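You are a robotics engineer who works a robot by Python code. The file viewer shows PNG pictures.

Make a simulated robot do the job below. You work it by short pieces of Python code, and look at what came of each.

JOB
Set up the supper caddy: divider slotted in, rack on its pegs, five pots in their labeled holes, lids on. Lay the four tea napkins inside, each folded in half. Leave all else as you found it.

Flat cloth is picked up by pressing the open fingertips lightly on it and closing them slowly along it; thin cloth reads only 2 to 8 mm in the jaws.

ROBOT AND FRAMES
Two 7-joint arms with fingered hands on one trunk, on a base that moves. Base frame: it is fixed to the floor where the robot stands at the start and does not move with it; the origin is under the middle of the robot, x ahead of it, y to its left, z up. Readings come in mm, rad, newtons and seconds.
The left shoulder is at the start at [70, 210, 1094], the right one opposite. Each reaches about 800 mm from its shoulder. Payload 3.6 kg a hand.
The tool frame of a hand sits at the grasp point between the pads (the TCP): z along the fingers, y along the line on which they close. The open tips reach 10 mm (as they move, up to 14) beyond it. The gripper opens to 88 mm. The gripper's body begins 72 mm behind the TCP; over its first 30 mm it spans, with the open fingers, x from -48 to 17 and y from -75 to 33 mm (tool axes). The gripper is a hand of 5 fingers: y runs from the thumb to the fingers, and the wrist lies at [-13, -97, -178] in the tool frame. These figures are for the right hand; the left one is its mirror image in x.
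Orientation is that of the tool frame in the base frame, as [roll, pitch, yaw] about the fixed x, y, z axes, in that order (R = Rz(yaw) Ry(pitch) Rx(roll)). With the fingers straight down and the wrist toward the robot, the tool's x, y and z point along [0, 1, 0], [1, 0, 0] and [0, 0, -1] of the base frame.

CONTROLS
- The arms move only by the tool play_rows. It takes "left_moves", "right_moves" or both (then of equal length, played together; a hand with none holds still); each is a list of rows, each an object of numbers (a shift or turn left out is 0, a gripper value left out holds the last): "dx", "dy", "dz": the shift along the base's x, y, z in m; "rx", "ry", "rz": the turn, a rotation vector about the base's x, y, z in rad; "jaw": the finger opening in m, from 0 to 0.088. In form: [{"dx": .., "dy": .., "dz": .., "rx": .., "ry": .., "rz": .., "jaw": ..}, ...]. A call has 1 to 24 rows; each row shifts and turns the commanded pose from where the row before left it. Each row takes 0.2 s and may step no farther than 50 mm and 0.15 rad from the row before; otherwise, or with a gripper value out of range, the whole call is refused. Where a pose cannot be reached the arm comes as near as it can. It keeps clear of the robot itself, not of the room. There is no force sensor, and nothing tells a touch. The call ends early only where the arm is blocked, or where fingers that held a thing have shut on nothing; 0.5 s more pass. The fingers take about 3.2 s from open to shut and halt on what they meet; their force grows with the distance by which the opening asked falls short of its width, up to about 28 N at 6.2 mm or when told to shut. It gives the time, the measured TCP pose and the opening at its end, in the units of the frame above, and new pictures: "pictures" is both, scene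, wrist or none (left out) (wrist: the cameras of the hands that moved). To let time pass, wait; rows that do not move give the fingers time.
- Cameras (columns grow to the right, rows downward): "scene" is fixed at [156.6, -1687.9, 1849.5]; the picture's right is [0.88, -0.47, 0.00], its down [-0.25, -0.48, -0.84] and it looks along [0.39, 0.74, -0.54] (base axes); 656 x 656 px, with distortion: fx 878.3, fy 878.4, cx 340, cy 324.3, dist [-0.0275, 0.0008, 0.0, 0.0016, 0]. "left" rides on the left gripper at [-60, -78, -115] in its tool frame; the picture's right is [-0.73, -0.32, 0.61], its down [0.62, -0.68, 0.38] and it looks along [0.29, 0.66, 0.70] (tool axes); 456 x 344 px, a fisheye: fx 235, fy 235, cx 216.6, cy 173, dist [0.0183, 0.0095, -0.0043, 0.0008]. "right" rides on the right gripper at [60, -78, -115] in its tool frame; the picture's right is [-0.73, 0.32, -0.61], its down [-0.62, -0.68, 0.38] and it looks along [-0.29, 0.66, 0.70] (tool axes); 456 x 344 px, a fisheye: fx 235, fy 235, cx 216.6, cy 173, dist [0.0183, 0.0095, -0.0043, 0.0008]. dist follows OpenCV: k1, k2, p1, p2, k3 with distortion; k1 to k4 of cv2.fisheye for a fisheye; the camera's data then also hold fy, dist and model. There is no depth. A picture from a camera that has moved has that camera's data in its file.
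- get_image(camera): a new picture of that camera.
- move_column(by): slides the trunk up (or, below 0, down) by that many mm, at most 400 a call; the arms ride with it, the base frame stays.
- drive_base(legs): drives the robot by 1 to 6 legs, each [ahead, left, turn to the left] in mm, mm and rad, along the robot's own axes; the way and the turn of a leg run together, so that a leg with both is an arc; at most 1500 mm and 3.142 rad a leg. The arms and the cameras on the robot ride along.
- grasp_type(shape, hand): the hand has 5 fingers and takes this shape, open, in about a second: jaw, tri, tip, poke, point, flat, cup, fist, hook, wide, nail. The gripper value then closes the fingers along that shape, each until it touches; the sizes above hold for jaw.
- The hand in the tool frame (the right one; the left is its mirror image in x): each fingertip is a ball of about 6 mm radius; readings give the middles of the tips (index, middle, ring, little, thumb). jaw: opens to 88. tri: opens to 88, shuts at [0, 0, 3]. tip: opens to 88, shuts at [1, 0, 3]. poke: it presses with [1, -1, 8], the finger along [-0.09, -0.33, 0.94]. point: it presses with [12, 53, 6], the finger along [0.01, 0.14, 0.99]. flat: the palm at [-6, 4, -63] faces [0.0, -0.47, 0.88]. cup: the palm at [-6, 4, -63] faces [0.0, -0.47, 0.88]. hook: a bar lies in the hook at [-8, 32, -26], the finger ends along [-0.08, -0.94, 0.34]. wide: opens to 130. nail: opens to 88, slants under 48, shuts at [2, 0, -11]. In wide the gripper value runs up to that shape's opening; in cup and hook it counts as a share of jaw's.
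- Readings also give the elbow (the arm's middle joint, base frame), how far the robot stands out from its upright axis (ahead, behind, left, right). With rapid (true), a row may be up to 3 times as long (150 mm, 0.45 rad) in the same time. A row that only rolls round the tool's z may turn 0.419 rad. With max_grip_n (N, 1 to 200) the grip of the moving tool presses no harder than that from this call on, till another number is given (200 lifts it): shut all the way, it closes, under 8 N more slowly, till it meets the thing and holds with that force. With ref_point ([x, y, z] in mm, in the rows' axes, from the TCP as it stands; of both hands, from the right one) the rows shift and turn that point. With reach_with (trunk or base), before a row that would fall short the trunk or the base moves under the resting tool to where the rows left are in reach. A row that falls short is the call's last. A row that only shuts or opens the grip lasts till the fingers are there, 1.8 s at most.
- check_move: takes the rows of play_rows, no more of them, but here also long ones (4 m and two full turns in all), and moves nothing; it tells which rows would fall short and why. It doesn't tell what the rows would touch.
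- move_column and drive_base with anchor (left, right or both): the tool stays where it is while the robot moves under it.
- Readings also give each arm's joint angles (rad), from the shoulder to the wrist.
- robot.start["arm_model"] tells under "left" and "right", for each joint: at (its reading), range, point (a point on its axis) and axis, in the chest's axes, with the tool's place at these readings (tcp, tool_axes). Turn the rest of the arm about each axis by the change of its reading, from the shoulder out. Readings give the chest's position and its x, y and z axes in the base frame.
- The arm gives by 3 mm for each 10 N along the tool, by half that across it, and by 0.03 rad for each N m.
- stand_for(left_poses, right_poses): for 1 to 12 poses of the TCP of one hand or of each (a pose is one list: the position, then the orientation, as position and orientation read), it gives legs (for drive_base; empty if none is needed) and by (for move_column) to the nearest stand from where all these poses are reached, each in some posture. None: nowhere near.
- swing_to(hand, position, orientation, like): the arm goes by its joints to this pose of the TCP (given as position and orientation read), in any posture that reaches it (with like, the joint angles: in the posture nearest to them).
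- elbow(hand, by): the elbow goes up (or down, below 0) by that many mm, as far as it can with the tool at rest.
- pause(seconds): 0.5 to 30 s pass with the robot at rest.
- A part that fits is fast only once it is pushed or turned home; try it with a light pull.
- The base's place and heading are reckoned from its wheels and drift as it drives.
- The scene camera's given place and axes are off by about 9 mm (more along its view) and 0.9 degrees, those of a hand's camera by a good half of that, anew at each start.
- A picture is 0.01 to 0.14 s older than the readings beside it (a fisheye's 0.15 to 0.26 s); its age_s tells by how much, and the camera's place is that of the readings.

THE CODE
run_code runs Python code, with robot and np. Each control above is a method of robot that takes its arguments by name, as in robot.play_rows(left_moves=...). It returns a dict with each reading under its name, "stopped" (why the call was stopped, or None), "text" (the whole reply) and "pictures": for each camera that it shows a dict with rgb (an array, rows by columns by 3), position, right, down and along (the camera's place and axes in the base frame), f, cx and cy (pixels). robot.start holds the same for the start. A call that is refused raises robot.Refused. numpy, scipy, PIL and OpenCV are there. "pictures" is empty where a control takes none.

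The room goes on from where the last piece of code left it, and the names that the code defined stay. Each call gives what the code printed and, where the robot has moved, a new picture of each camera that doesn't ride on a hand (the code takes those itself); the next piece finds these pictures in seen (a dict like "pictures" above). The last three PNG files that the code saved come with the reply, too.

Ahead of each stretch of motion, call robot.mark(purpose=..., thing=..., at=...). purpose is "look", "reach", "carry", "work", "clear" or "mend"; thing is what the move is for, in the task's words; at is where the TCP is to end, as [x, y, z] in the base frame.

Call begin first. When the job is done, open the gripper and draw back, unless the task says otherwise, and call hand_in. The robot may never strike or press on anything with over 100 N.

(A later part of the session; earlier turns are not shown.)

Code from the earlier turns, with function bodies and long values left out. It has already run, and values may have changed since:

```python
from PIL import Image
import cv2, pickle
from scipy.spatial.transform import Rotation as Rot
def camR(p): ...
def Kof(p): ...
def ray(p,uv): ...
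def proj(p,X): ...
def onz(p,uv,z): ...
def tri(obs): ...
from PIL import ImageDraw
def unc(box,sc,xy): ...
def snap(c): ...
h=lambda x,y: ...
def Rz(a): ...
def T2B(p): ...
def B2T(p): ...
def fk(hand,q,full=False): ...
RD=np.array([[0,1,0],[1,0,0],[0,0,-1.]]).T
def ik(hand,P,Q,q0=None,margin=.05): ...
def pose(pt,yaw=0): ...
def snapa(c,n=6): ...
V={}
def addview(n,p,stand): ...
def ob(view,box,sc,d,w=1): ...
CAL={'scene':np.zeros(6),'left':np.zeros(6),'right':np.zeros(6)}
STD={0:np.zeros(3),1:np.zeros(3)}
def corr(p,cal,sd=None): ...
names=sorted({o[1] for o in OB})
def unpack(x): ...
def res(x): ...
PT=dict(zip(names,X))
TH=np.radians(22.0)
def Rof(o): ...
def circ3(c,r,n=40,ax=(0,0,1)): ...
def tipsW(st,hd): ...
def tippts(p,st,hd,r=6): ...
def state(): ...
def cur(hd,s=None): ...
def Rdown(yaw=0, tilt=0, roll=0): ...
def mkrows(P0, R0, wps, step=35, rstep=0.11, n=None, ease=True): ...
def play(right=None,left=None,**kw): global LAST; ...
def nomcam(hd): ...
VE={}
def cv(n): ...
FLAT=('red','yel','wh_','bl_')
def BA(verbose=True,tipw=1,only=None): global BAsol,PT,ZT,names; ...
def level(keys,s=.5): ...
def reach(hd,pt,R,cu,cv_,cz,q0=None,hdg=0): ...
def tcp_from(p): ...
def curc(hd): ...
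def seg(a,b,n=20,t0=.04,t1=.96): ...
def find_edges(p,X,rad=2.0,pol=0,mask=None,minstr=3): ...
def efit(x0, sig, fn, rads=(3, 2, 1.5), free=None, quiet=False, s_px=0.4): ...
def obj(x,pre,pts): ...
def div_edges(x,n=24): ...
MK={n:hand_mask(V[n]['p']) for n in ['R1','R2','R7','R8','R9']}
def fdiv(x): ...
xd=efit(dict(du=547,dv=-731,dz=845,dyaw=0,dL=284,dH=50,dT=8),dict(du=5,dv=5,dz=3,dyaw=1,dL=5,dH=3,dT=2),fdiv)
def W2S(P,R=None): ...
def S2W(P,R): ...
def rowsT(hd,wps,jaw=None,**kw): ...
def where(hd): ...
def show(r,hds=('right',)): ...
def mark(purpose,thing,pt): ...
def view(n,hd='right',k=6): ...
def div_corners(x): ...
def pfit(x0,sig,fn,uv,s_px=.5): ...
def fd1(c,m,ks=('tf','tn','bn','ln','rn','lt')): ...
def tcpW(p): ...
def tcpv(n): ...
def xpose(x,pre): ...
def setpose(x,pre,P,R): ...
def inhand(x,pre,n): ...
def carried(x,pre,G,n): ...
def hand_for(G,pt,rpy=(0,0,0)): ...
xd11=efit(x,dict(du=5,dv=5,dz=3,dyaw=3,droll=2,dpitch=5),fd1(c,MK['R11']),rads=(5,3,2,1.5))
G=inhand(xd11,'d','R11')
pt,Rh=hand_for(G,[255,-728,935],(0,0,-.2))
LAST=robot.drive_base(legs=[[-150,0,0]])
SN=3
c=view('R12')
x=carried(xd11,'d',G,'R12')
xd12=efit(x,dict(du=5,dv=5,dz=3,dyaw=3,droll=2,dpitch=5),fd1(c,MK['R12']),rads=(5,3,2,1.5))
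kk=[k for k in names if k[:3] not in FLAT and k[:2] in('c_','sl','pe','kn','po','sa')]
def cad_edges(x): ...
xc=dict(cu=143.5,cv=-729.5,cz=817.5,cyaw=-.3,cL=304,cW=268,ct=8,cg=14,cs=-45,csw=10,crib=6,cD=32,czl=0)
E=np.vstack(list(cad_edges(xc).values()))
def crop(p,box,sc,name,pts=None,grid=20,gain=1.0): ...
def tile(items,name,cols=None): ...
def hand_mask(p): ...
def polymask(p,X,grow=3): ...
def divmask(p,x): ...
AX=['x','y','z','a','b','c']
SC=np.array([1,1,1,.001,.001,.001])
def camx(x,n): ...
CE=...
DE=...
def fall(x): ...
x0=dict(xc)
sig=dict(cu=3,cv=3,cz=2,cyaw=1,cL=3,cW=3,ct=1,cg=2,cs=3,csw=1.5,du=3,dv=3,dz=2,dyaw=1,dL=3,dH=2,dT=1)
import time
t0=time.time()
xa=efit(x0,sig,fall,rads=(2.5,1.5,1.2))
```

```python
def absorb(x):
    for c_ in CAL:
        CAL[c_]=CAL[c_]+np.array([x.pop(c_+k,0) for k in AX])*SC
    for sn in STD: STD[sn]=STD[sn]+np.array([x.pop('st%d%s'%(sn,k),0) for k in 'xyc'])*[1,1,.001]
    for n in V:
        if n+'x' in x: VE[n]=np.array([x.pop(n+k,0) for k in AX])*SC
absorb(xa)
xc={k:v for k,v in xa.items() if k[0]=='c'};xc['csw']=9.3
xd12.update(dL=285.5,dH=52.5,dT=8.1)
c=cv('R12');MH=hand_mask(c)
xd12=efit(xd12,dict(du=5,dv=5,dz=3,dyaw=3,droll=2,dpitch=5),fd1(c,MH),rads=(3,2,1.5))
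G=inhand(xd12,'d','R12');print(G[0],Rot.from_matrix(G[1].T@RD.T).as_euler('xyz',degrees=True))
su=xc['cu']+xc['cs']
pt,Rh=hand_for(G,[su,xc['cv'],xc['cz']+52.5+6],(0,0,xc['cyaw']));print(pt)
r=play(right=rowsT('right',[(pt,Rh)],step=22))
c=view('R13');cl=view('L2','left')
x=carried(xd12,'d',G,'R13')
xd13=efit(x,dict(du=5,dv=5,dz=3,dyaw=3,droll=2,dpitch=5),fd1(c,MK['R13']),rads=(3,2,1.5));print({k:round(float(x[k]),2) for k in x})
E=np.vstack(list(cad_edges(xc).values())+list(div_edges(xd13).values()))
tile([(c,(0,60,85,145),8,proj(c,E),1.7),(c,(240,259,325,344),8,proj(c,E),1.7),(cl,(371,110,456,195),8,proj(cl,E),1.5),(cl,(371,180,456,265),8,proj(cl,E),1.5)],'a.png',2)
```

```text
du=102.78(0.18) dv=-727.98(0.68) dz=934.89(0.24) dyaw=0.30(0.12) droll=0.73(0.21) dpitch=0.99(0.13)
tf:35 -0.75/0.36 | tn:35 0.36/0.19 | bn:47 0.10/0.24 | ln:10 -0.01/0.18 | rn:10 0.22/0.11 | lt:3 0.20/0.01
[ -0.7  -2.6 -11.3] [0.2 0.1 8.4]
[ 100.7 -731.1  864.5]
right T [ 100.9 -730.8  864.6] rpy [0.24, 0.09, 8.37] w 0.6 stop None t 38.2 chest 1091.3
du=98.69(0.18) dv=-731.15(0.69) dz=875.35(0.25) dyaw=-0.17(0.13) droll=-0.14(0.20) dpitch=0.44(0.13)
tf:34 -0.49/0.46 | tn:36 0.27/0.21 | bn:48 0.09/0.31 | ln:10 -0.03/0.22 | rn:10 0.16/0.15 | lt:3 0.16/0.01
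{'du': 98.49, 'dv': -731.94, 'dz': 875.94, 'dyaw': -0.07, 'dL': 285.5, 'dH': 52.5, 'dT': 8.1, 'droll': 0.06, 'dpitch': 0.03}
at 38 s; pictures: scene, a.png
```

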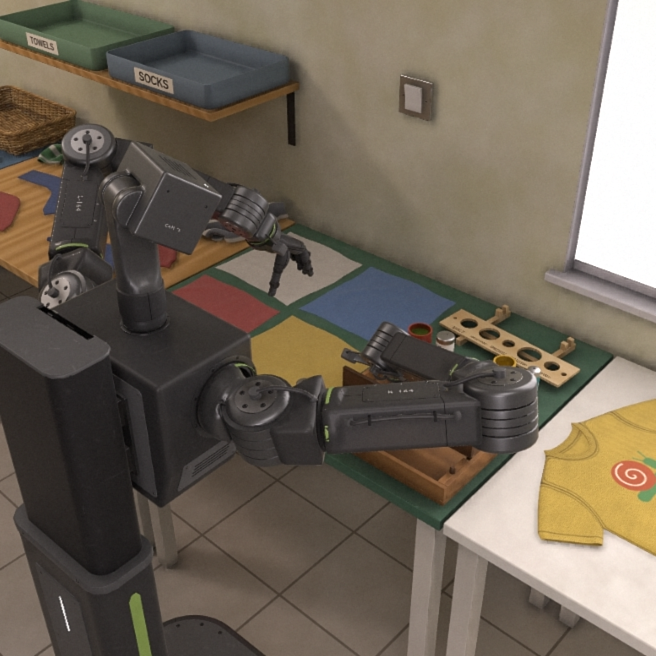

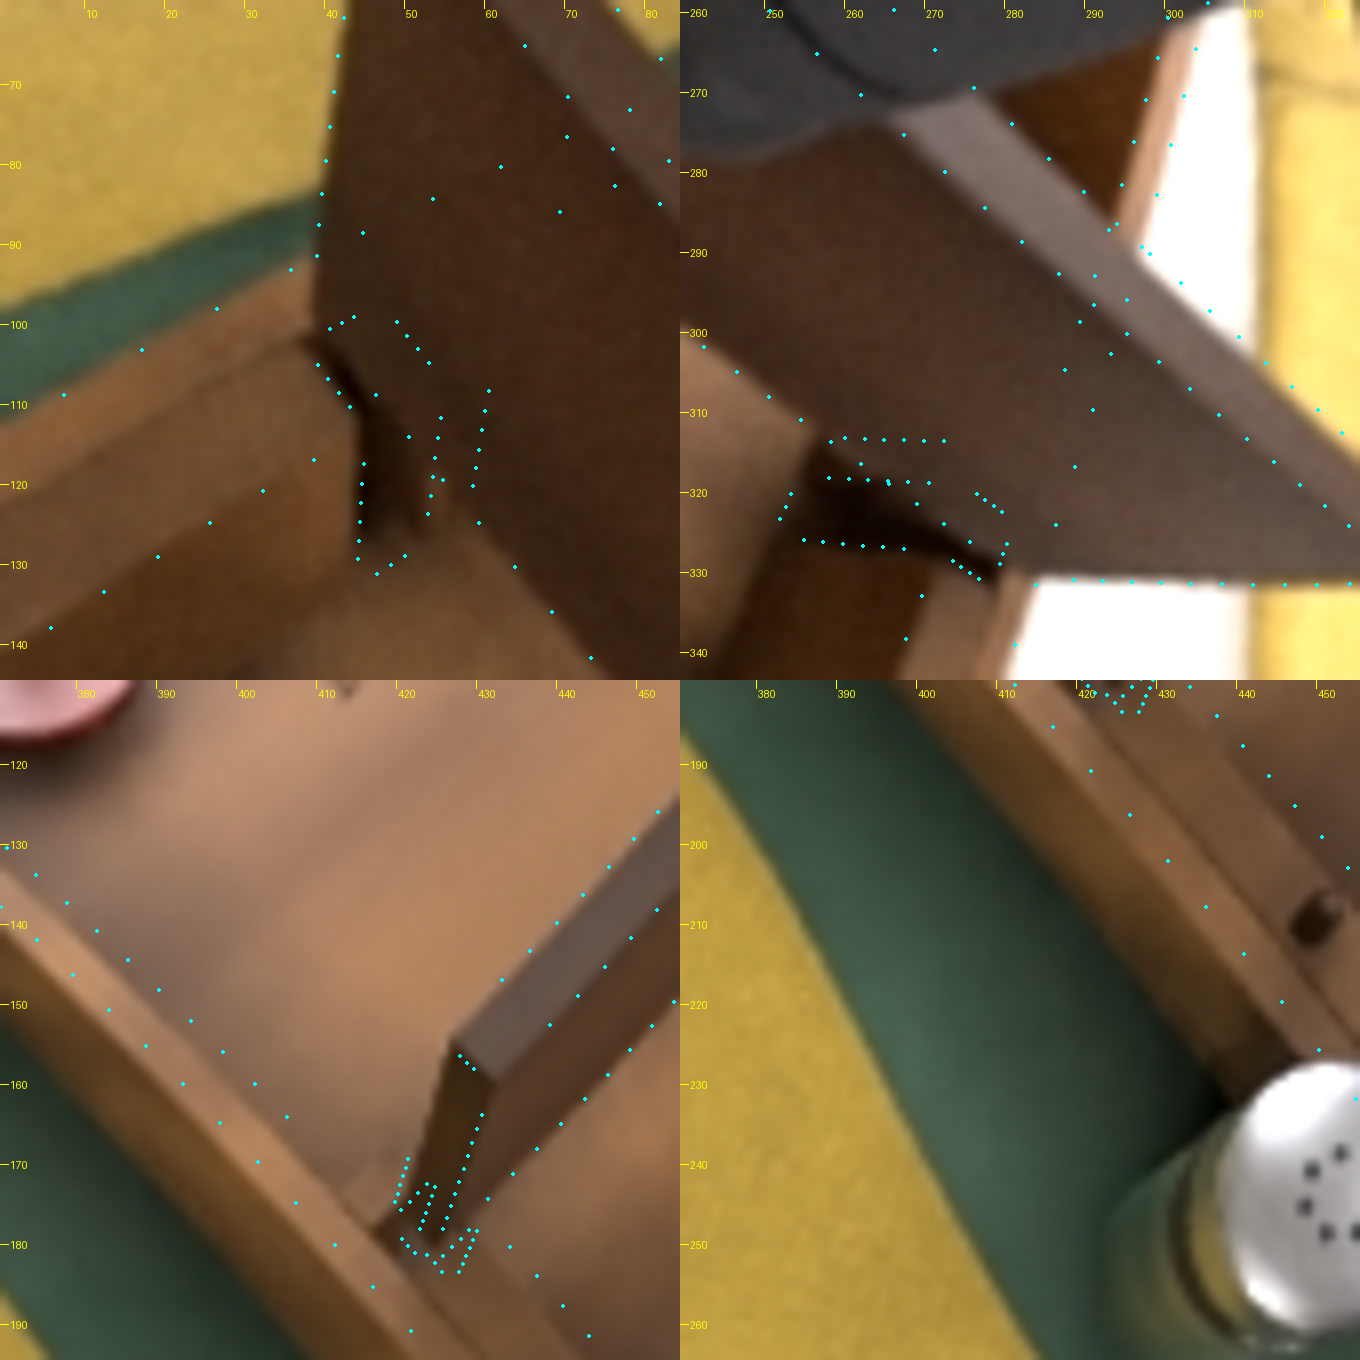

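```python
def div_edges(x,n=24):
    L,Hh,t=x['dL']/2,x['dH'],x['dT']/2
    e=dict(tf=seg((t,L,0),(t,-L,0),2*n),tn=seg((-t,L,0),(-t,-L,0),2*n),bn=seg((-t,L,-Hh),(-t,-L,-Hh),2*n,.08,.92),ln=seg((-t,L,0),(-t,L,-Hh),10,.15,.85),lf=seg((t,L,0),(t,L,-Hh),10,.1,.6),rn=seg((-t,-L,0),(-t,-L,-Hh),10,.15,.85),lt=seg((-t,L,0),(t,L,0),3,.35,.65))
    return {k:obj(x,'d',v) for k,v in e.items()}
ce0=cad_edges
def cad_edges(x):
    e=ce0(x);L,W,t=x['cL']/2,x['cW']/2,x['ct'];s0=x['cs']-x['csw']/2
    e['bL']=obj(x,'c',seg((-W+50,L,-38),(W,L,-38),20));e['crL']=obj(x,'c',seg((-W+50,L-t,0),(s0,L-t,0),8,.1,.9));return e
MD13=MK['R13']|divmask(cv('R13'),xd13)
def f13(x):
    e=cad_edges(x);d=div_edges(x);c=camx(x,'R13');cl=camx(x,'L2')
    o=[(c,e[k],0,MD13,k) for k in ['of','if','oL','iL','gL','on','in','oR','gR','iR']]+[(c,e[k],0,MK['R13'],k) for k in['s0L','v0L','s0R','v0R']]
    o+=[(c,d[k],0,MK['R13'],k) for k in ['tf','tn','bn','ln','rn']]
    o+=[(cl,e[k],0,None,'l'+k) for k in ['of','if','iL','gL','s0L']]+[(cl,e['oL'][6:],0,None,'loL')]+[(cl,d[k],0,None,'l'+k) for k in ['tf','tn','bn','ln','lf','lt']]
    return o
x0=dict(xc);x0.update(xd13);sig=dict(du=3,dv=3,dz=2,dyaw=1,droll=1,dpitch=2,dT=.3,dL=.5,dH=.3)
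for k,s_ in zip(AX,[.7,.7,.7,1.5,1.5,1.5]): x0['R13'+k]=0;sig['R13'+k]=s_
for k,s_ in zip(AX,[3,3,3,5,5,5]): x0['L2'+k]=0;sig['L2'+k]=s_
x0['L2x']=2.;x0['L2y']=0
xb=efit(x0,sig,f13,rads=(3,2,1.5,1.2))
def endgap(x):
    L,Hh=x['dL']/2,x['dH'];P,R=xpose(x,'c')
    q=(obj(x,'d',[(0,L,-Hh),(0,-L,-Hh)])-P)@R
    return np.round(q-[[x['cs'],x['cL']/2-x['ct'],0],[x['cs'],-x['cL']/2+x['ct'],0]],2).tolist()
print(endgap(xb))
c=camx(xb,'R13');cl=camx(xb,'L2')
E=np.vstack([q[1] for q in f13(xb) if q[4][0]!='l' or q[4]=='ln']);El=np.vstack([q[1] for q in f13(xb) if q[4][0]=='l' and q[4]!='ln'])
tile([(c,(15,80,70,135),8,proj(c,E),2),(c,(245,289,300,344),8,proj(c,E),2),(cl,(401,145,456,200),8,proj(cl,El),1.7)],'a.png',3)
```

```text
du=98.19(0.21) dv=-734.02(0.32) dz=875.59(0.29) dyaw=0.36(0.06) dL=285.60(0.49) dH=51.89(0.46) dT=7.44(0.08) droll=0.57(0.09) dpitch=0.61(0.27) R13x=0.10(0.32) R13y=0.47(0.22) R13z=0.53(0.10) R13a=-0.98(0.76) R13b=0.64(1.12) R13c=0.60(0.69) L2x=2.55(1.19) L2y=-0.64(0.56) L2z=-1.29(0.71) L2a=0.24(1.64) L2b=-0.51(3.36) L2c=2.50(1.29)
of:17 -0.02/0.11 | if:17 0.08/0.11 | oL:17 -0.04/0.10 | iL:16 0.06/0.12 | gL:5 -0.05/0.10 | on:- | in:10 0.19/0.07 | oR:5 0.16/0.13 | gR:2 -0.58/0.05 | iR:2 -0.31/0.01 | s0L:4 0.12/0.07 | v0L:6 -0.61/0.12 | s0R:4 -0.10/0.08 | v0R:6 0.28/0.17 | tf:35 -0.07/0.29 | tn:36 0.04/0.30 | bn:45 0.03/0.17 | ln:10 0.03/0.11 | rn:10 0.01/0.14 | lof:29 -0.15/0.07 | lif:30 0.18/0.05 | liL:20 0.28/0.10 | lgL:7 0.09/0.10 | ls0L:4 -0.39/0.19 | loL:24 -0.25/0.04 | ltf:6 0.01/0.05 | ltn:4 0.02/0.02 | lbn:6 -0.20/0.02 | lln:10 0.19/0.09 | llf:10 -0.17/0.03 | llt:3 0.13/0.03
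[[-2.01, -2.85, 7.78], [0.79, 0.01, 4.92]]
at 38 s; pictures: a.png
```

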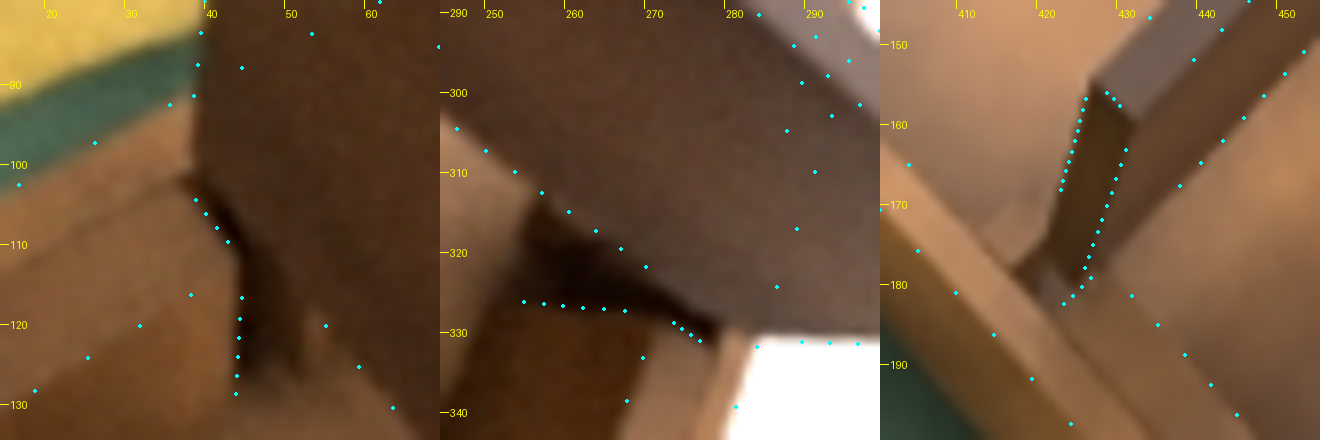

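```python
def corrmove(hd,x,pre,tgt,n=2):
    # move the held thing from its measured pose x to the target pose (u,v,z,roll,pitch,yaw)
    Q,S=xpose(x,pre);Q2=T2B(tgt[:3]);S2=Rz(TH)@Rot.from_euler('xyz',tgt[3:],degrees=True).as_matrix()
    P,R=S2W(*curc(hd));D=S2@S.T
    return rowsT(hd,[(B2T(Q2+D@(P-Q)),D@R)],n=n)
CAL['left']=CAL['left']+np.array([xb['L2'+k] for k in AX])*SC*.7
xc['cD']=28
r=play(right=corrmove('right',xb,'d',[su,xc['cv'],xc['cz']+52+2.5,0,0,xc['cyaw']]))
def meas(nr,nl,xg):
    c=view(nr);cl=view(nl,'left');MD=MK[nr]|divmask(c,xg)
    def f(x):
        e=cad_edges(x);d=div_edges(x);c=camx(x,nr);cl=camx(x,nl)
        o=[(c,e[k],0,MD,k) for k in ['of','if','oL','iL','gL','on','in','oR','gR','iR']]+[(c,e[k],0,MK[nr],k) for k in['v0L','v0R']]
        o+=[(c,d[k],0,MK[nr],k) for k in ['tf','tn','bn','ln','rn']]
        o+=[(cl,e[k],0,None,'L'+k) for k in ['of','if','iL','gL']]+[(cl,e['oL'][6:],0,None,'LoL')]+[(cl,d[k],0,None,'L'+k) for k in ['tf','tn','bn','ln','lf','lt']]
        return o
    x0=dict(xc);x0.update({k:v for k,v in xg.items() if k[0]=='d'});sig=dict(du=2,dv=2,dz=2,dyaw=1,droll=1,dpitch=2)
    for k,s_ in zip(AX,[.7,.7,.7,1.5,1.5,1.5]): x0[nr+k]=0;sig[nr+k]=s_
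    for k,s_ in zip(AX,[2,2,2,4,4,4]): x0[nl+k]=0;sig[nl+k]=s_
    x=efit(x0,sig,f,rads=(2.5,1.5,1.2));print(endgap(x))
    c=camx(x,nr);cl=camx(x,nl)
    tile([(c,(15,80,70,135),8,None,2.2),(c,(245,289,300,344),8,None,2.2),(cl,(401,145,456,200),8,None,2)],'a.png',3)
    return x
xg=dict(xb,du=su,dv=xc['cv'],dz=xc['cz']+54.5,droll=0,dpitch=0,dyaw=xc['cyaw'])
xb2=meas('R14','L3',xg)
```

```text
right T [ 101.5 -729.3  861.1] rpy [-0.61, -0.41, 7.76] w 0.6 stop None t 39.0 chest 1091.3
du=99.20(0.21) dv=-732.93(0.20) dz=872.65(0.20) dyaw=-0.14(0.06) droll=0.12(0.08) dpitch=0.03(0.12) R14x=0.71(0.46) R14y=-0.31(0.26) R14z=0.72(0.13) R14a=-0.57(0.80) R14b=2.17(1.64) R14c=-0.34(0.78) L3x=1.86(1.04) L3y=0.34(0.56) L3z=0.05(0.73) L3a=-1.67(1.64) L3b=1.63(2.95) L3c=1.96(1.23)
of:17 0.03/0.11 | if:17 0.15/0.17 | oL:18 -0.13/0.07 | iL:16 -0.00/0.07 | gL:4 0.11/0.08 | on:4 -0.86/0.09 | in:5 1.13/0.13 | oR:5 0.25/0.09 | gR:2 -0.17/0.15 | iR:3 -0.11/0.05 | v0L:6 -0.36/0.09 | v0R:6 0.15/0.19 | tf:35 -0.06/0.30 | tn:37 0.00/0.27 | bn:46 0.03/0.24 | ln:10 -0.02/0.07 | rn:10 -0.01/0.13 | Lof:29 -0.16/0.06 | Lif:30 0.18/0.04 | LiL:20 0.27/0.11 | LgL:6 0.19/0.09 | LoL:24 -0.25/0.05 | Ltf:7 0.11/0.05 | Ltn:5 0.06/0.04 | Lbn:7 -0.13/0.06 | Lln:9 0.25/0.33 | Llf:10 -0.16/0.05 | Llt:3 0.01/0.01
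[[0.74, -2.15, 3.7], [1.11, 0.68, 3.11]]
at 39 s; pictures: scene, a.png
```

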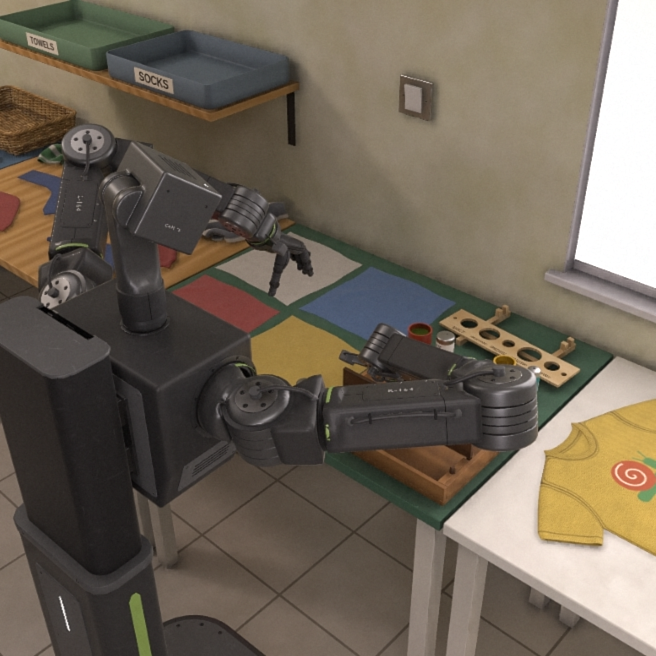

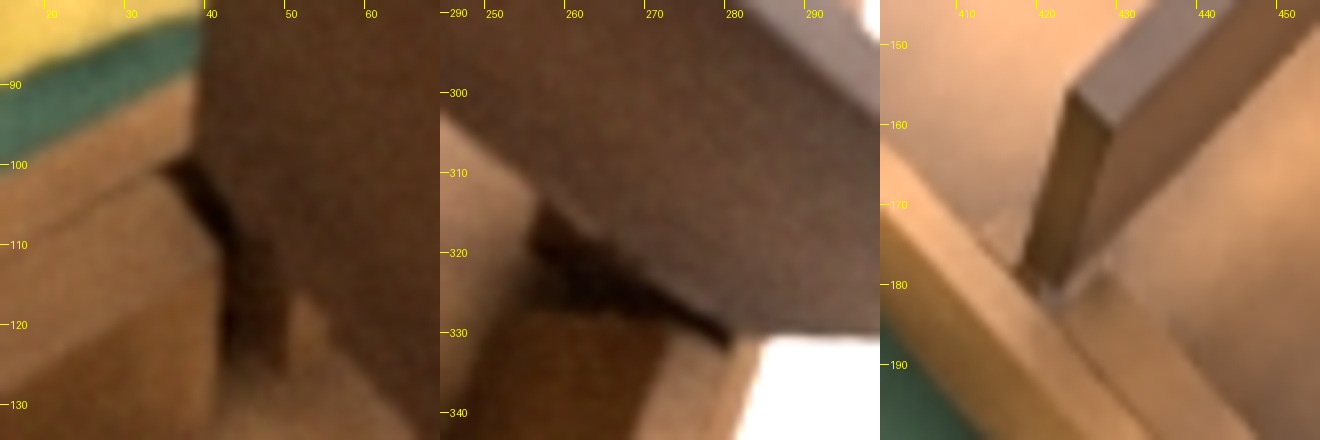

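```python
def drow(du=0,dv=0,dz=0,**k):
    d=Rz(TH-STD[SN][2])@np.array([du,dv,dz])/1000;return dict(dx=float(d[0]),dy=float(d[1]),dz=float(d[2]),**k)
r=play(right=[drow(-.8,.6,-1),drow(0,0,-1.5),drow(0,0,-3),drow(0,0,-3)])
xg=dict(xb2,du=su,dv=xc['cv'],dz=xb2['dz']-8.5)
xb3=meas('R15','L4',xg)
```

```text
right T [ 100.2 -728.5  852.4] rpy [-0.63, -0.44, 7.77] w 0.6 stop None t 40.2 chest 1091.3
du=97.63(0.18) dv=-731.61(0.20) dz=864.30(0.19) dyaw=-0.07(0.06) droll=-0.67(0.08) dpitch=-0.23(0.11) R15x=0.99(0.39) R15y=-0.03(0.20) R15z=0.26(0.09) R15a=-1.19(0.75) R15b=0.86(1.35) R15c=0.25(0.82) L4x=1.38(0.99) L4y=0.49(0.56) L4z=-0.56(0.70) L4a=-1.50(1.61) L4b=1.38(2.86) L4c=1.53(1.23)
of:17 -0.00/0.08 | if:17 0.04/0.11 | oL:19 -0.07/0.07 | iL:17 0.06/0.10 | gL:5 -0.07/0.11 | on:- | in:9 0.21/0.12 | oR:6 0.20/0.08 | gR:2 -0.45/0.15 | iR:3 -0.20/0.04 | v0L:5 -0.68/0.06 | v0R:5 0.64/0.17 | tf:34 0.02/0.26 | tn:38 -0.08/0.38 | bn:47 0.04/0.23 | ln:10 0.04/0.26 | rn:10 0.01/0.08 | Lof:29 -0.16/0.06 | Lif:30 0.18/0.05 | LiL:20 0.27/0.11 | LgL:6 0.11/0.06 | LoL:24 -0.26/0.05 | Ltf:7 0.04/0.07 | Ltn:6 0.05/0.04 | Lbn:7 -0.11/0.05 | Lln:10 0.44/0.29 | Llf:10 -0.24/0.08 | Llt:3 0.12/0.01
[[-0.77, -1.55, -6.6], [-0.06, 1.3, -3.28]]
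at 40 s; pictures: scene, a.png
```

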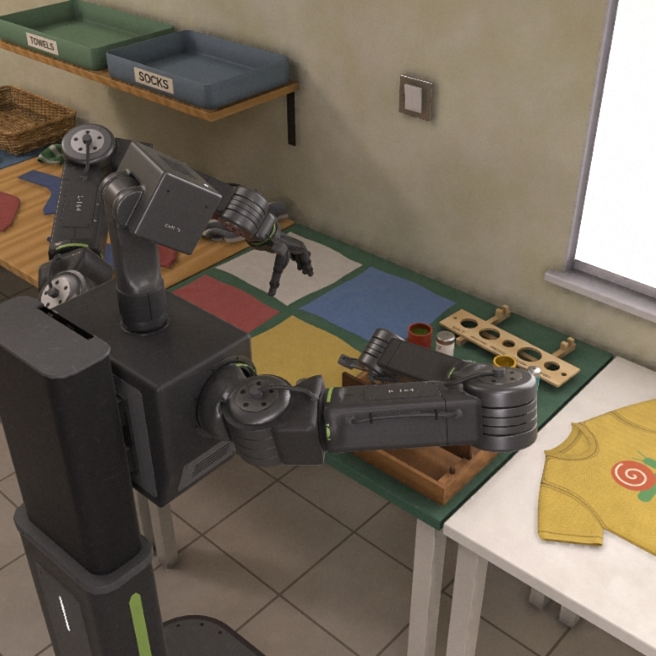

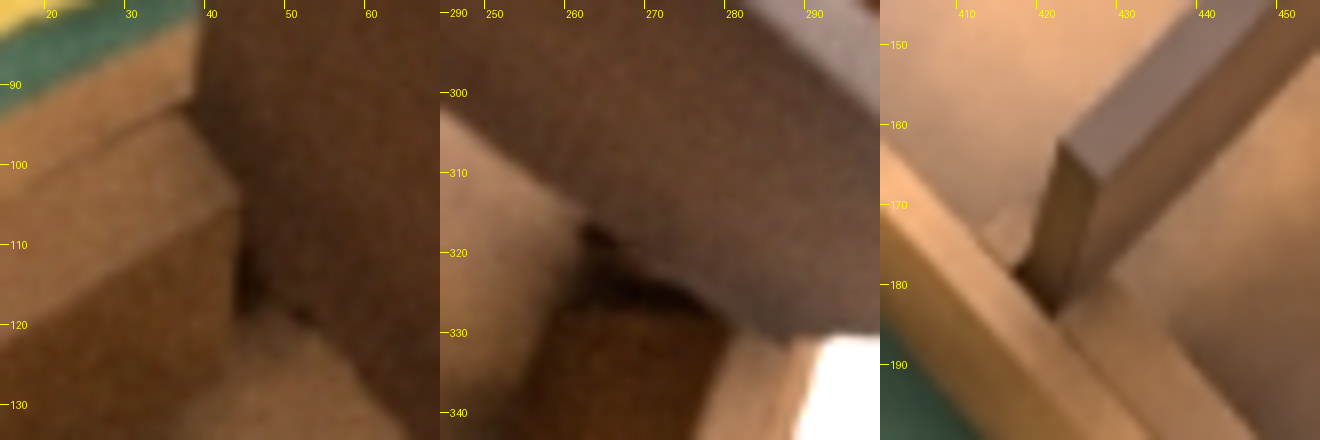

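```python
r=play(right=[drow(.3,0,-4),drow(0,0,-6),drow(0,0,-6),drow(0,0,-4)])
def meas2(nr,nl,xg):
    c=view(nr);cl=view(nl,'left');MD=MK[nr]|divmask(c,xg)
    def f(x):
        e=cad_edges(x);d=div_edges(x);c=camx(x,nr);cl=camx(x,nl)
        o=[(c,e[k],0,MD,k) for k in ['of','if','oL','iL','gL','on','in','oR','gR','iR']]
        o+=[(c,d[k],0,MK[nr],k) for k in ['tf','tn','bn']]+[(c,d[k][:4],0,MK[nr],k) for k in ['ln','rn']]
        o+=[(cl,e[k],0,None,'L'+k) for k in ['of','if','iL','gL']]+[(cl,e['oL'][6:],0,None,'LoL')]+[(cl,d[k],0,None,'L'+k) for k in ['tf','tn','lt']]
        return o
    x0=dict(xc);x0.update({k:v for k,v in xg.items() if k[0]=='d'});sig=dict(du=.5,dv=1,dz=3,dyaw=.2,droll=1,dpitch=1)
    for k,s_ in zip(AX,[.7,.7,.7,1.5,1.5,1.5]): x0[nr+k]=0;sig[nr+k]=s_
    for k,s_ in zip(AX,[2,2,2,4,4,4]): x0[nl+k]=0;sig[nl+k]=s_
    x=efit(x0,sig,f,rads=(3,2,1.5,1.2));print(endgap(x))
    c=camx(x,nr);crop(c,(0,0,456,344),2.5,'a.png',gain=1.7,pts=proj(c,np.vstack(list(div_edges(x).values()))))
    return x
xb4=meas2('R16','L5',dict(xb3,du=su,dz=xb3['dz']-20))
```

```text
right T [ 101.  -728.3  832.6] rpy [-0.65, -0.44, 7.77] w 0.6 stop None t 41.5 chest 1091.5
du=97.62(0.19) dv=-731.46(0.24) dz=844.01(0.23) dyaw=-0.26(0.08) droll=-0.57(0.10) dpitch=0.00(0.18) R16x=-0.27(0.44) R16y=0.34(0.19) R16z=0.06(0.08) R16a=-1.25(0.73) R16b=-1.74(1.57) R16c=-0.89(0.87) L5x=-0.20(1.21) L5y=0.25(0.61) L5z=-1.39(0.74) L5a=-0.20(1.71) L5b=-1.63(3.29) L5c=0.68(1.33)
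of:16 -0.00/0.07 | if:18 -0.06/0.10 | oL:16 -0.05/0.37 | iL:19 0.03/0.12 | gL:4 -0.06/0.11 | on:- | in:7 0.05/0.12 | oR:5 0.13/0.12 | gR:1 -0.32/0.00 | iR:8 -0.14/0.31 | tf:35 0.11/0.25 | tn:38 -0.11/0.26 | bn:13 -0.10/0.43 | ln:4 0.15/0.11 | rn:4 0.03/0.07 | Lof:29 -0.15/0.06 | Lif:30 0.17/0.05 | LiL:20 0.28/0.12 | LgL:7 -0.03/0.04 | LoL:24 -0.21/0.04 | Ltf:9 -0.07/0.10 | Ltn:7 -0.01/0.05 | Llt:3 0.19/0.04
[[-0.52, -1.31, -26.64], [-0.74, 1.54, -23.82]]
at 41 s; pictures: scene, a.png
```

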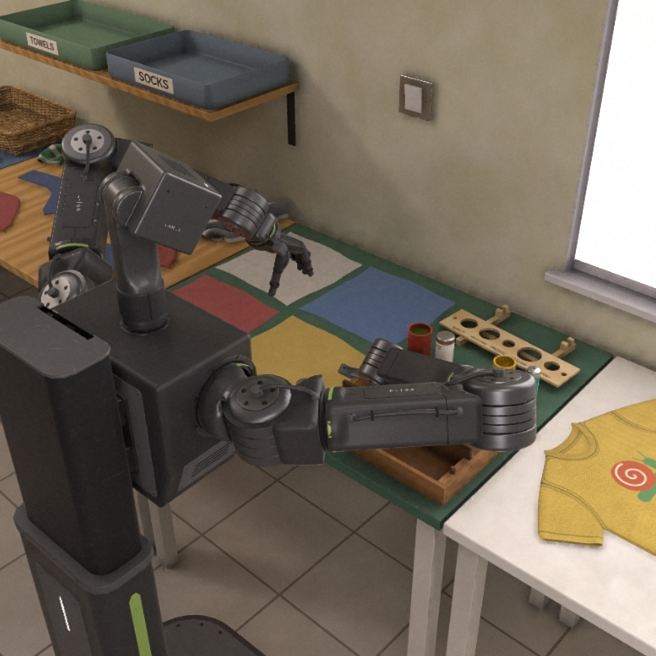

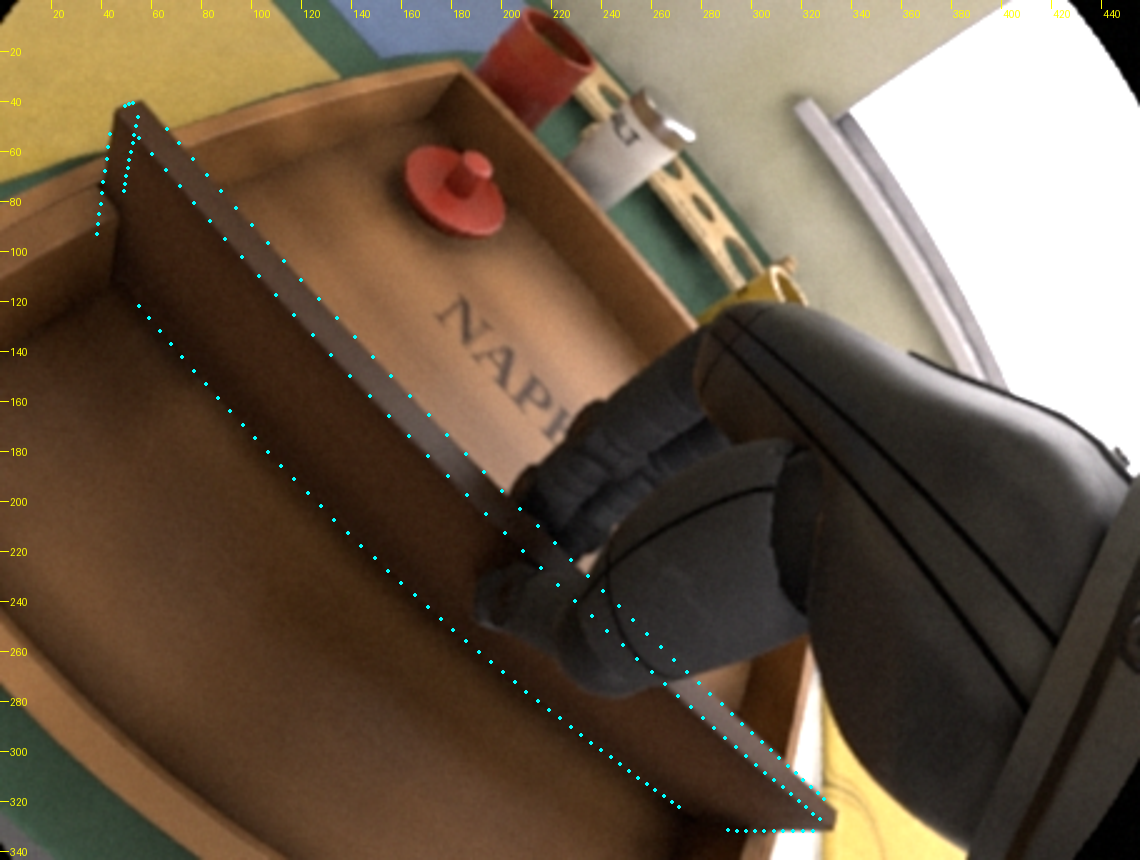

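```python
mark('work','divider, pressed home in its slots',[101,-728,826])
r=play(right=[drow(0,0,-3),drow(0,0,-2.5),drow(0,0,-1.5)])
xb5=meas2('R17','L6',dict(xb4,dz=xb4['dz']-5,droll=0))
print(inhand(xb4,'d','R16')[0],inhand(xb5,'d','R17')[0])
```

```text
right T [ 101.1 -728.1  831. ] rpy [-0.65, -0.68, 7.81] w 0.6 stop None t 42.3 chest 1091.7
du=98.25(0.22) dv=-731.92(0.25) dz=841.37(0.26) dyaw=-0.21(0.09) droll=0.18(0.11) dpitch=3.90(0.18) R17x=-0.51(0.49) R17y=0.80(0.20) R17z=0.27(0.08) R17a=-1.47(0.73) R17b=-2.09(1.76) R17c=-0.71(0.83) L6x=-0.08(1.20) L6y=-0.02(0.61) L6z=-0.51(0.74) L6a=-0.03(1.70) L6b=-1.59(3.26) L6c=0.85(1.32)
of:16 0.01/0.05 | if:18 -0.08/0.14 | oL:18 -0.04/0.32 | iL:20 0.08/0.14 | gL:4 0.06/0.05 | on:- | in:7 -0.01/0.13 | oR:6 0.13/0.19 | gR:1 -0.20/0.00 | iR:8 -0.11/0.11 | tf:15 0.62/0.15 | tn:34 -0.07/0.41 | bn:21 -0.20/0.43 | ln:4 0.33/0.33 | rn:4 -0.27/0.24 | Lof:29 -0.15/0.06 | Lif:30 0.18/0.05 | LiL:20 0.28/0.11 | LgL:7 -0.02/0.04 | LoL:24 -0.23/0.05 | Ltf:9 0.07/0.13 | Ltn:7 -0.12/0.04 | Llt:3 0.18/0.05
[[-3.5, -1.08, -27.3], [-3.55, 1.75, -28.2]]
[ -2.8  -3.7 -11.4] [ -3.5  -3.2 -10.4]
at 42 s; pictures: scene, a.png
```

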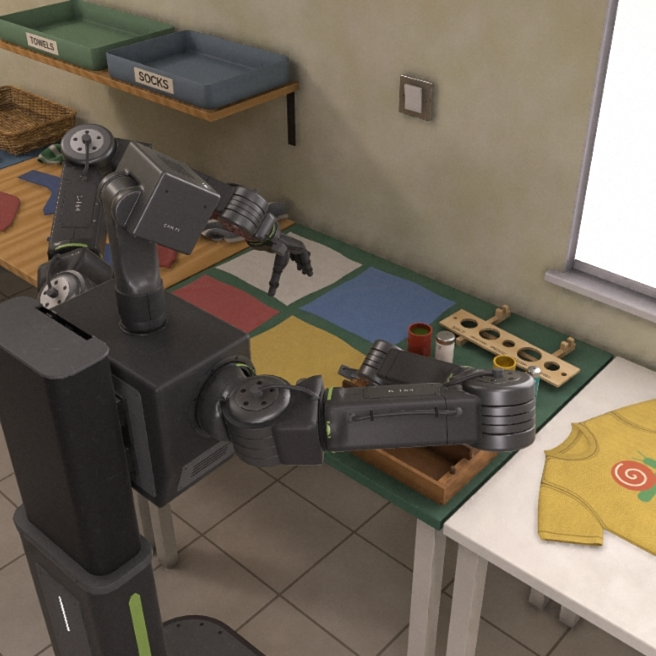

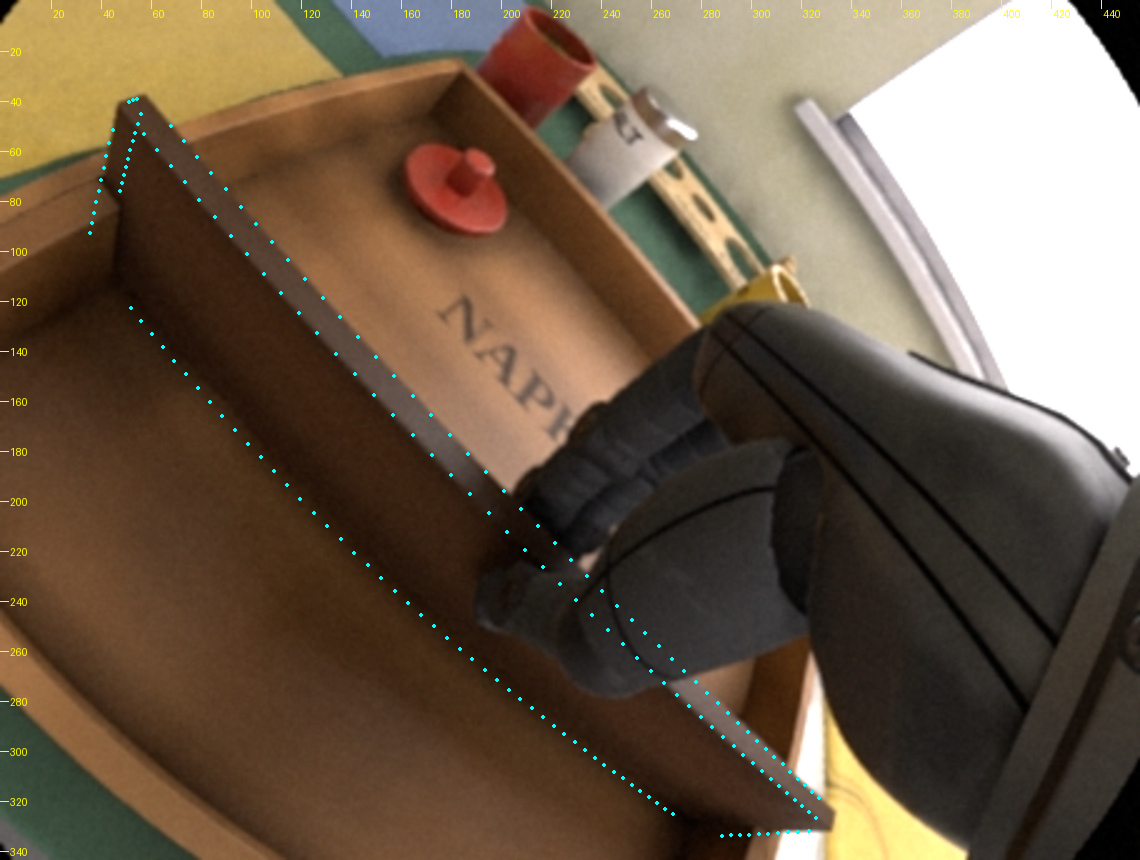

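```python
mark('clear','divider',[150,-730,930])
r=play(right=[drow(0,0,4.5,jaw=0.03),drow(),drow(),drow(),drow()])
print(r['right_fingertips'])
r=play(right=rowsT('right',[([101,-728,875],None),([120,-728,930],Rdown(20))],step=35))
c=view('R18')
def arc(c0,r,a0,a1,n=16):
    t=np.radians(np.linspace(a0,a1,n));return np.c_[c0[0]+r*np.cos(t),c0[1]+r*np.sin(t),np.full(n,c0[2])]
HK=['pL','1','2','3','4','5','pR']
def rack_edges(x,cam,dense=1):
    L,W,T=x['rL']/2,x['rW']/2,x['rT'];P,R=xpose(x,'r');cl=(cam['position']-P)@R;e={}
    e['f']=seg((W,L,-T*(cl[0]>W)),(W,-L,-T*(cl[0]>W)),40);e['n']=seg((-W,L,-T*(cl[0]<-W)),(-W,-L,-T*(cl[0]<-W)),40)
    e['l']=seg((-W,L,-T*(cl[1]>L)),(W,L,-T*(cl[1]>L)),12,.1,.9);e['r']=seg((-W,-L,-T*(cl[1]<-L)),(W,-L,-T*(cl[1]<-L)),12,.1,.9)
    for k in HK:
        cu_=x['rpu'] if k[0]=='p' else x['rhu'];cv_=x['rv'+k];rr=x['rd'+k]/2;a=np.degrees(np.arctan2(cl[1]-cv_,cl[0]-cu_))
        n=6 if k[0]=='p' else 16
        e['a'+k]=arc((cu_,cv_,0),rr,a-75,a+75,n);e['b'+k]=arc((cu_,cv_,-T),rr,a+115,a+245,n)
    return {k:obj(x,'r',v) for k,v in e.items()}
xr=dict(ru=457.5,rv=-733.5,rz=796.8,ryaw=-.3,rL=305,rW=77,rT=4,rpu=0,rhu=6,rvpL=139,rvpR=-139,rv1=105.3,rv2=50.2,rv3=1,rv4=-51.8,rv5=-107,rdpL=8,rdpR=11,rd1=36,rd2=43,rd3=25,rd4=46,rd5=31)
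RV=['R1','R2','R7','R8','R9']
def frk(x):
    o=[]
    for n in RV:
        c=camx(x,n);e=rack_edges(x,c)
        ks=['f','n','l','r']+['a'+k for k in HK]+(['b'+k for k in HK[1:-1]] if n in('R8','R9') else [])
        o+=[(c,e[k],0,MK[n],n+k) for k in ks]
    return o
x0=dict(xr);sig={k:2 for k in xr};sig.update(ryaw=.5,rT=1,rz=1)
for n in RV:
    for k,s_,m_ in zip(AX,[.4,.4,.4,1,1,1],VE[n]/SC): x0[n+k]=m_;sig[n+k]=s_
xr1=efit(x0,sig,frk,rads=(3,2,1.5,1.2),quiet=True);xr={k:v for k,v in xr1.items() if k in xr};print({k:round(float(v),1) for k,v in xr.items()})
c8=camx(xr1,'R8');c9=camx(xr1,'R9')
crop(c8,(55,65,265,250),6,'a.png',gain=1.3,pts=proj(c8,np.vstack(list(rack_edges(xr,c8).values()))))
crop(c,(0,0,456,344),2.5,'b.png',gain=1.6)
```

```text
right T [ 100.9 -728.3  830.3] rpy [-0.63, -0.45, 7.77] w 29.1 stop None t 43.7 chest 1091.4
[[5.8, 21.0, 3.6], [-8.8, 21.6, 2.7], [-23.2, 20.9, 0.6], [-36.1, 22.8, -10.0], [-0.2, -22.1, 2.2]]
right T [ 120.7 -728.4  930. ] rpy [0.2, 0.18, 19.67] w 29.4 stop None t 45.3 chest 1091.4
{'ru': 457.6, 'rv': -733.8, 'rz': 797.7, 'ryaw': -0.2, 'rL': 305.0, 'rW': 76.5, 'rT': 1.1, 'rpu': 0.1, 'rhu': 6.2, 'rvpL': 139.4, 'rvpR': -138.4, 'rv1': 105.2, 'rv2': 50.4, 'rv3': 1.0, 'rv4': -51.5, 'rv5': -106.7, 'rdpL': 7.7, 'rdpR': 10.5, 'rd1': 37.5, 'rd2': 44.4, 'rd3': 26.9, 'rd4': 50.8, 'rd5': 31.0}
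at 45 s; pictures: scene, a.png, b.png
```

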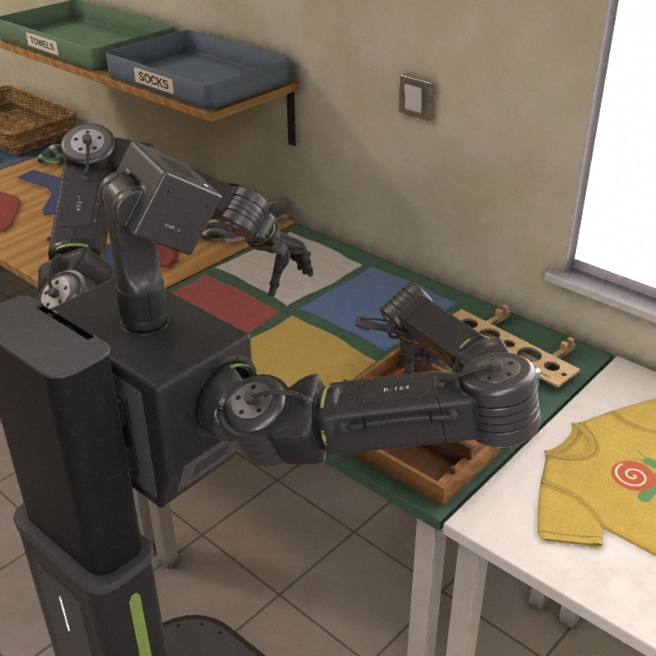

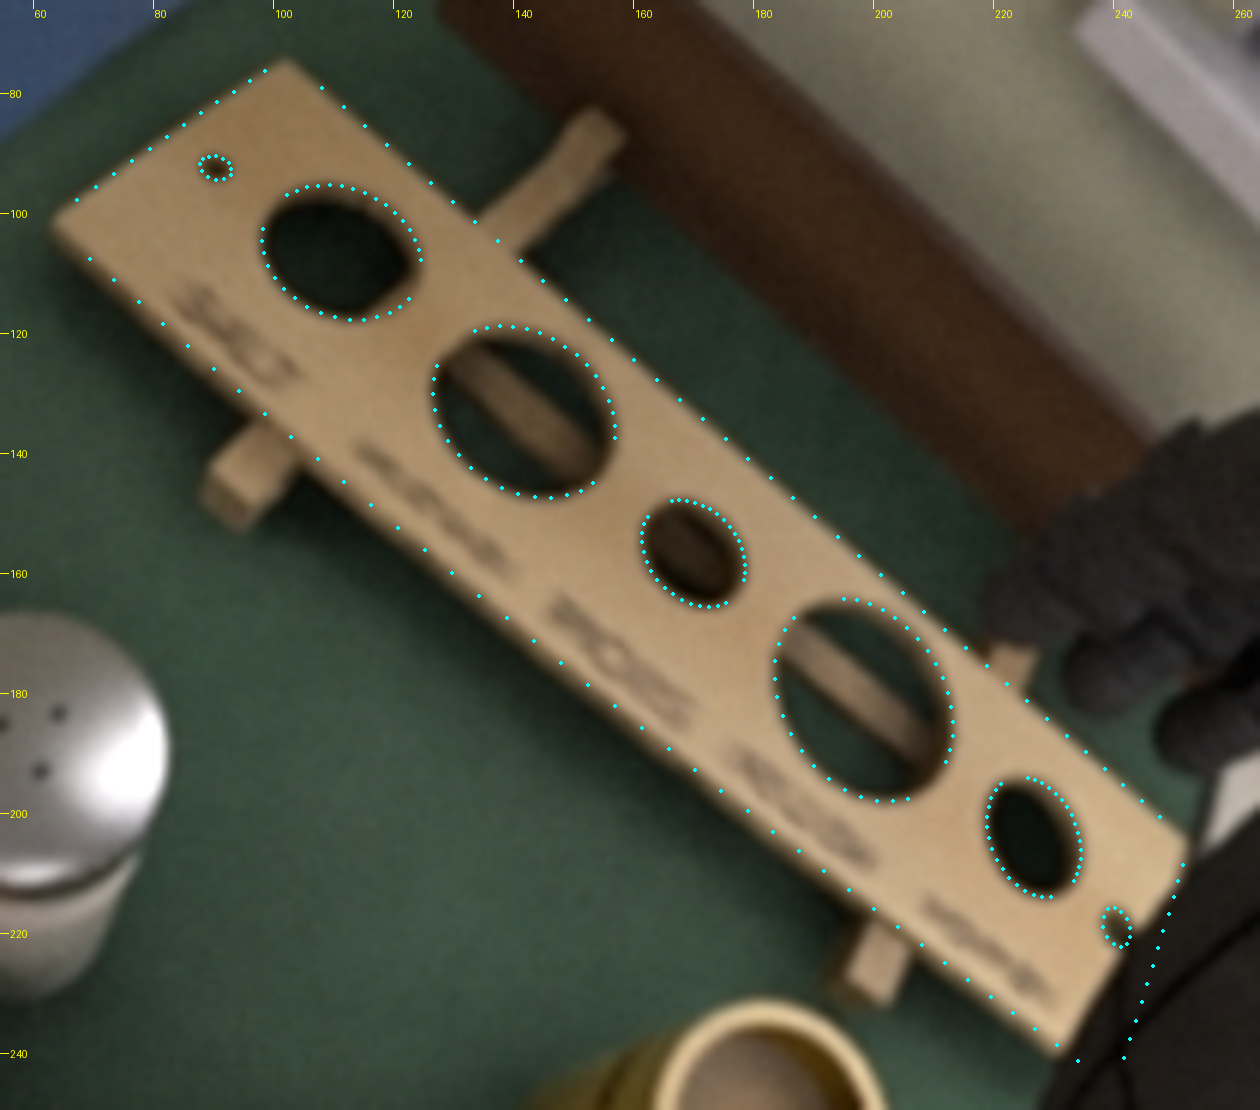

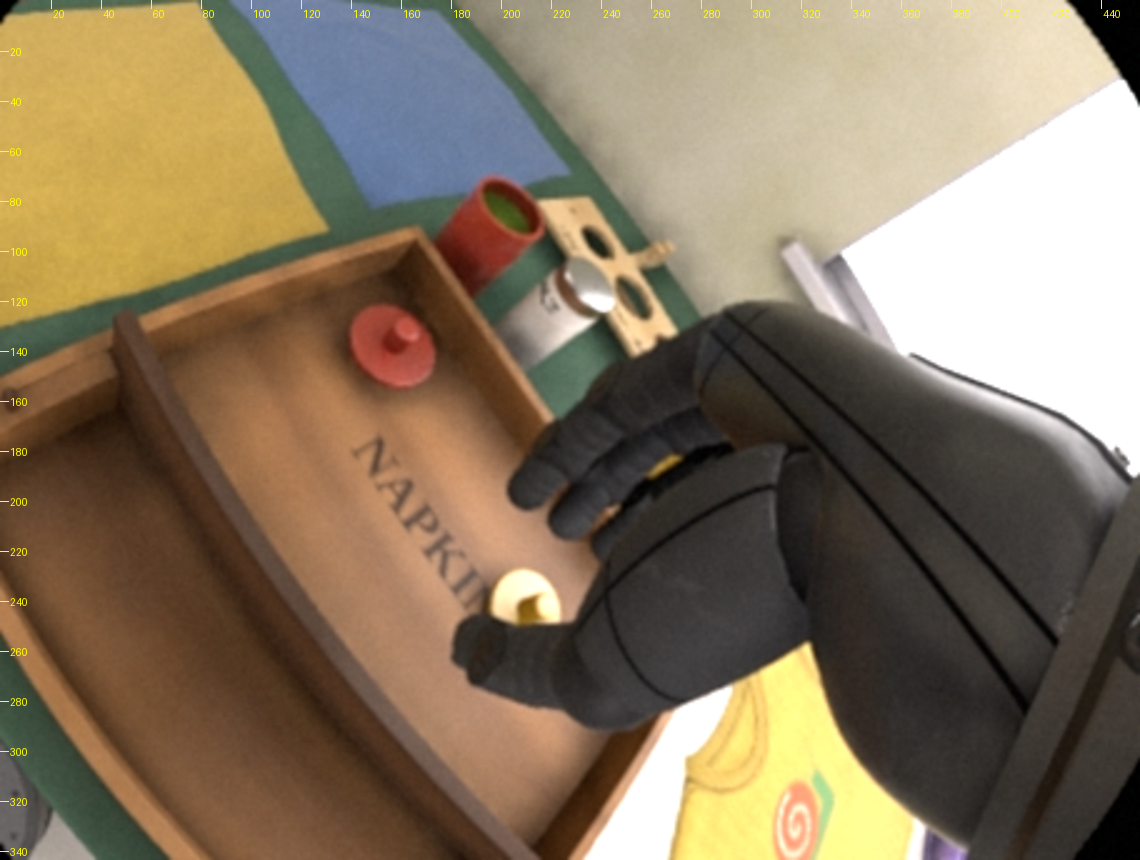

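```python
for z in [793,790,787,784]:
    a=B2T(onz(c8,unc((55,65),6,[(805,620),(935,730),(778,650),(905,760)]),z))[:,0]
    b=B2T(onz(c9,unc((0,80),4.4,[(215,797),(330,880),(143,825),(335,955)]),z))[:,0]
    print(z,'R8 far,near',a,'R9 far,near',b)
# cross bar top near end in R8 / S0 / R7
print(B2T(tri([(c8,unc((55,65),6,(203,472))),(cv('S0'),unc((430,275),7,(196,472))),(cv('R7'),unc((0,0),3,(400,314))),(cv('R1'),unc((0,0),3,(262,180)))])[0]))
for cu in [-185,-200,-215]:
  for cvv in [-565]:
    for cz in [1000,1040,1092]:
        print(cu,cvv,cz,[(y,round(float(reach('right',(462,-738,z),Rdown(y),cu,cvv,cz)[1]),1)) for y in (84,) for z in (797,900)])
for cu in [-260,-290,-320,-350]:
    q,e=reach('right',(55,-732,825),Rdown(90),cu,-565,1092);print(cu,np.round(q,2).tolist(),round(e,1),round(reach('right',(55,-732,890),Rdown(90),cu,-565,1092)[1],1))
print(LAST['right_joint angles'])
crop(V['R10']['p'],(0,230,150,344),7,'a.png',gain=1.3)
```

```text
793 R8 far,near [473.  472.6 460.9 459.6] R9 far,near [482.6 482.3 470.6 471.1]
790 R8 far,near [475.5 475.1 463.3 461.9] R9 far,near [482.7 482.4 470.5 471. ]
787 R8 far,near [478.  477.6 465.6 464.3] R9 far,near [482.8 482.5 470.4 470.9]
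784 R8 far,near [480.5 480.1 468.  466.6] R9 far,near [482.9 482.6 470.3 470.8]
[ 404.  -642.6  791.4]
-185 -565 1000 [(84, 60.9), (84, 142.3)]
-185 -565 1040 [(84, 55.7), (84, 134.3)]
-185 -565 1092 [(84, 48.1), (84, 62.2)]
-200 -565 1000 [(84, 58.4), (84, 146.0)]
-200 -565 1040 [(84, 53.6), (84, 138.1)]
-200 -565 1092 [(84, 48.2), (84, 59.7)]
-215 -565 1000 [(84, 57.7), (84, 149.7)]
-215 -565 1040 [(84, 53.8), (84, 142.0)]
-215 -565 1092 [(84, 50.6), (84, 58.9)]
-260 [2.03, 0.97, -2.53, 2.47, -2.09, 0.48, -2.96] 54.0 76.1
-290 [2.05, 0.97, -2.53, 2.45, -2.11, 0.47, -2.96] 57.0 71.9
-320 [2.05, 0.93, -2.53, 2.37, -2.1, 0.41, -2.96] 62.3 74.7
-350 [2.05, 0.89, -2.53, 2.29, -2.09, 0.36, -2.96] 67.8 80.5
[1.988, 1.026, -1.986, 2.229, -1.976, 0.99, -2.133]
at 45 s; pictures: a.png
```

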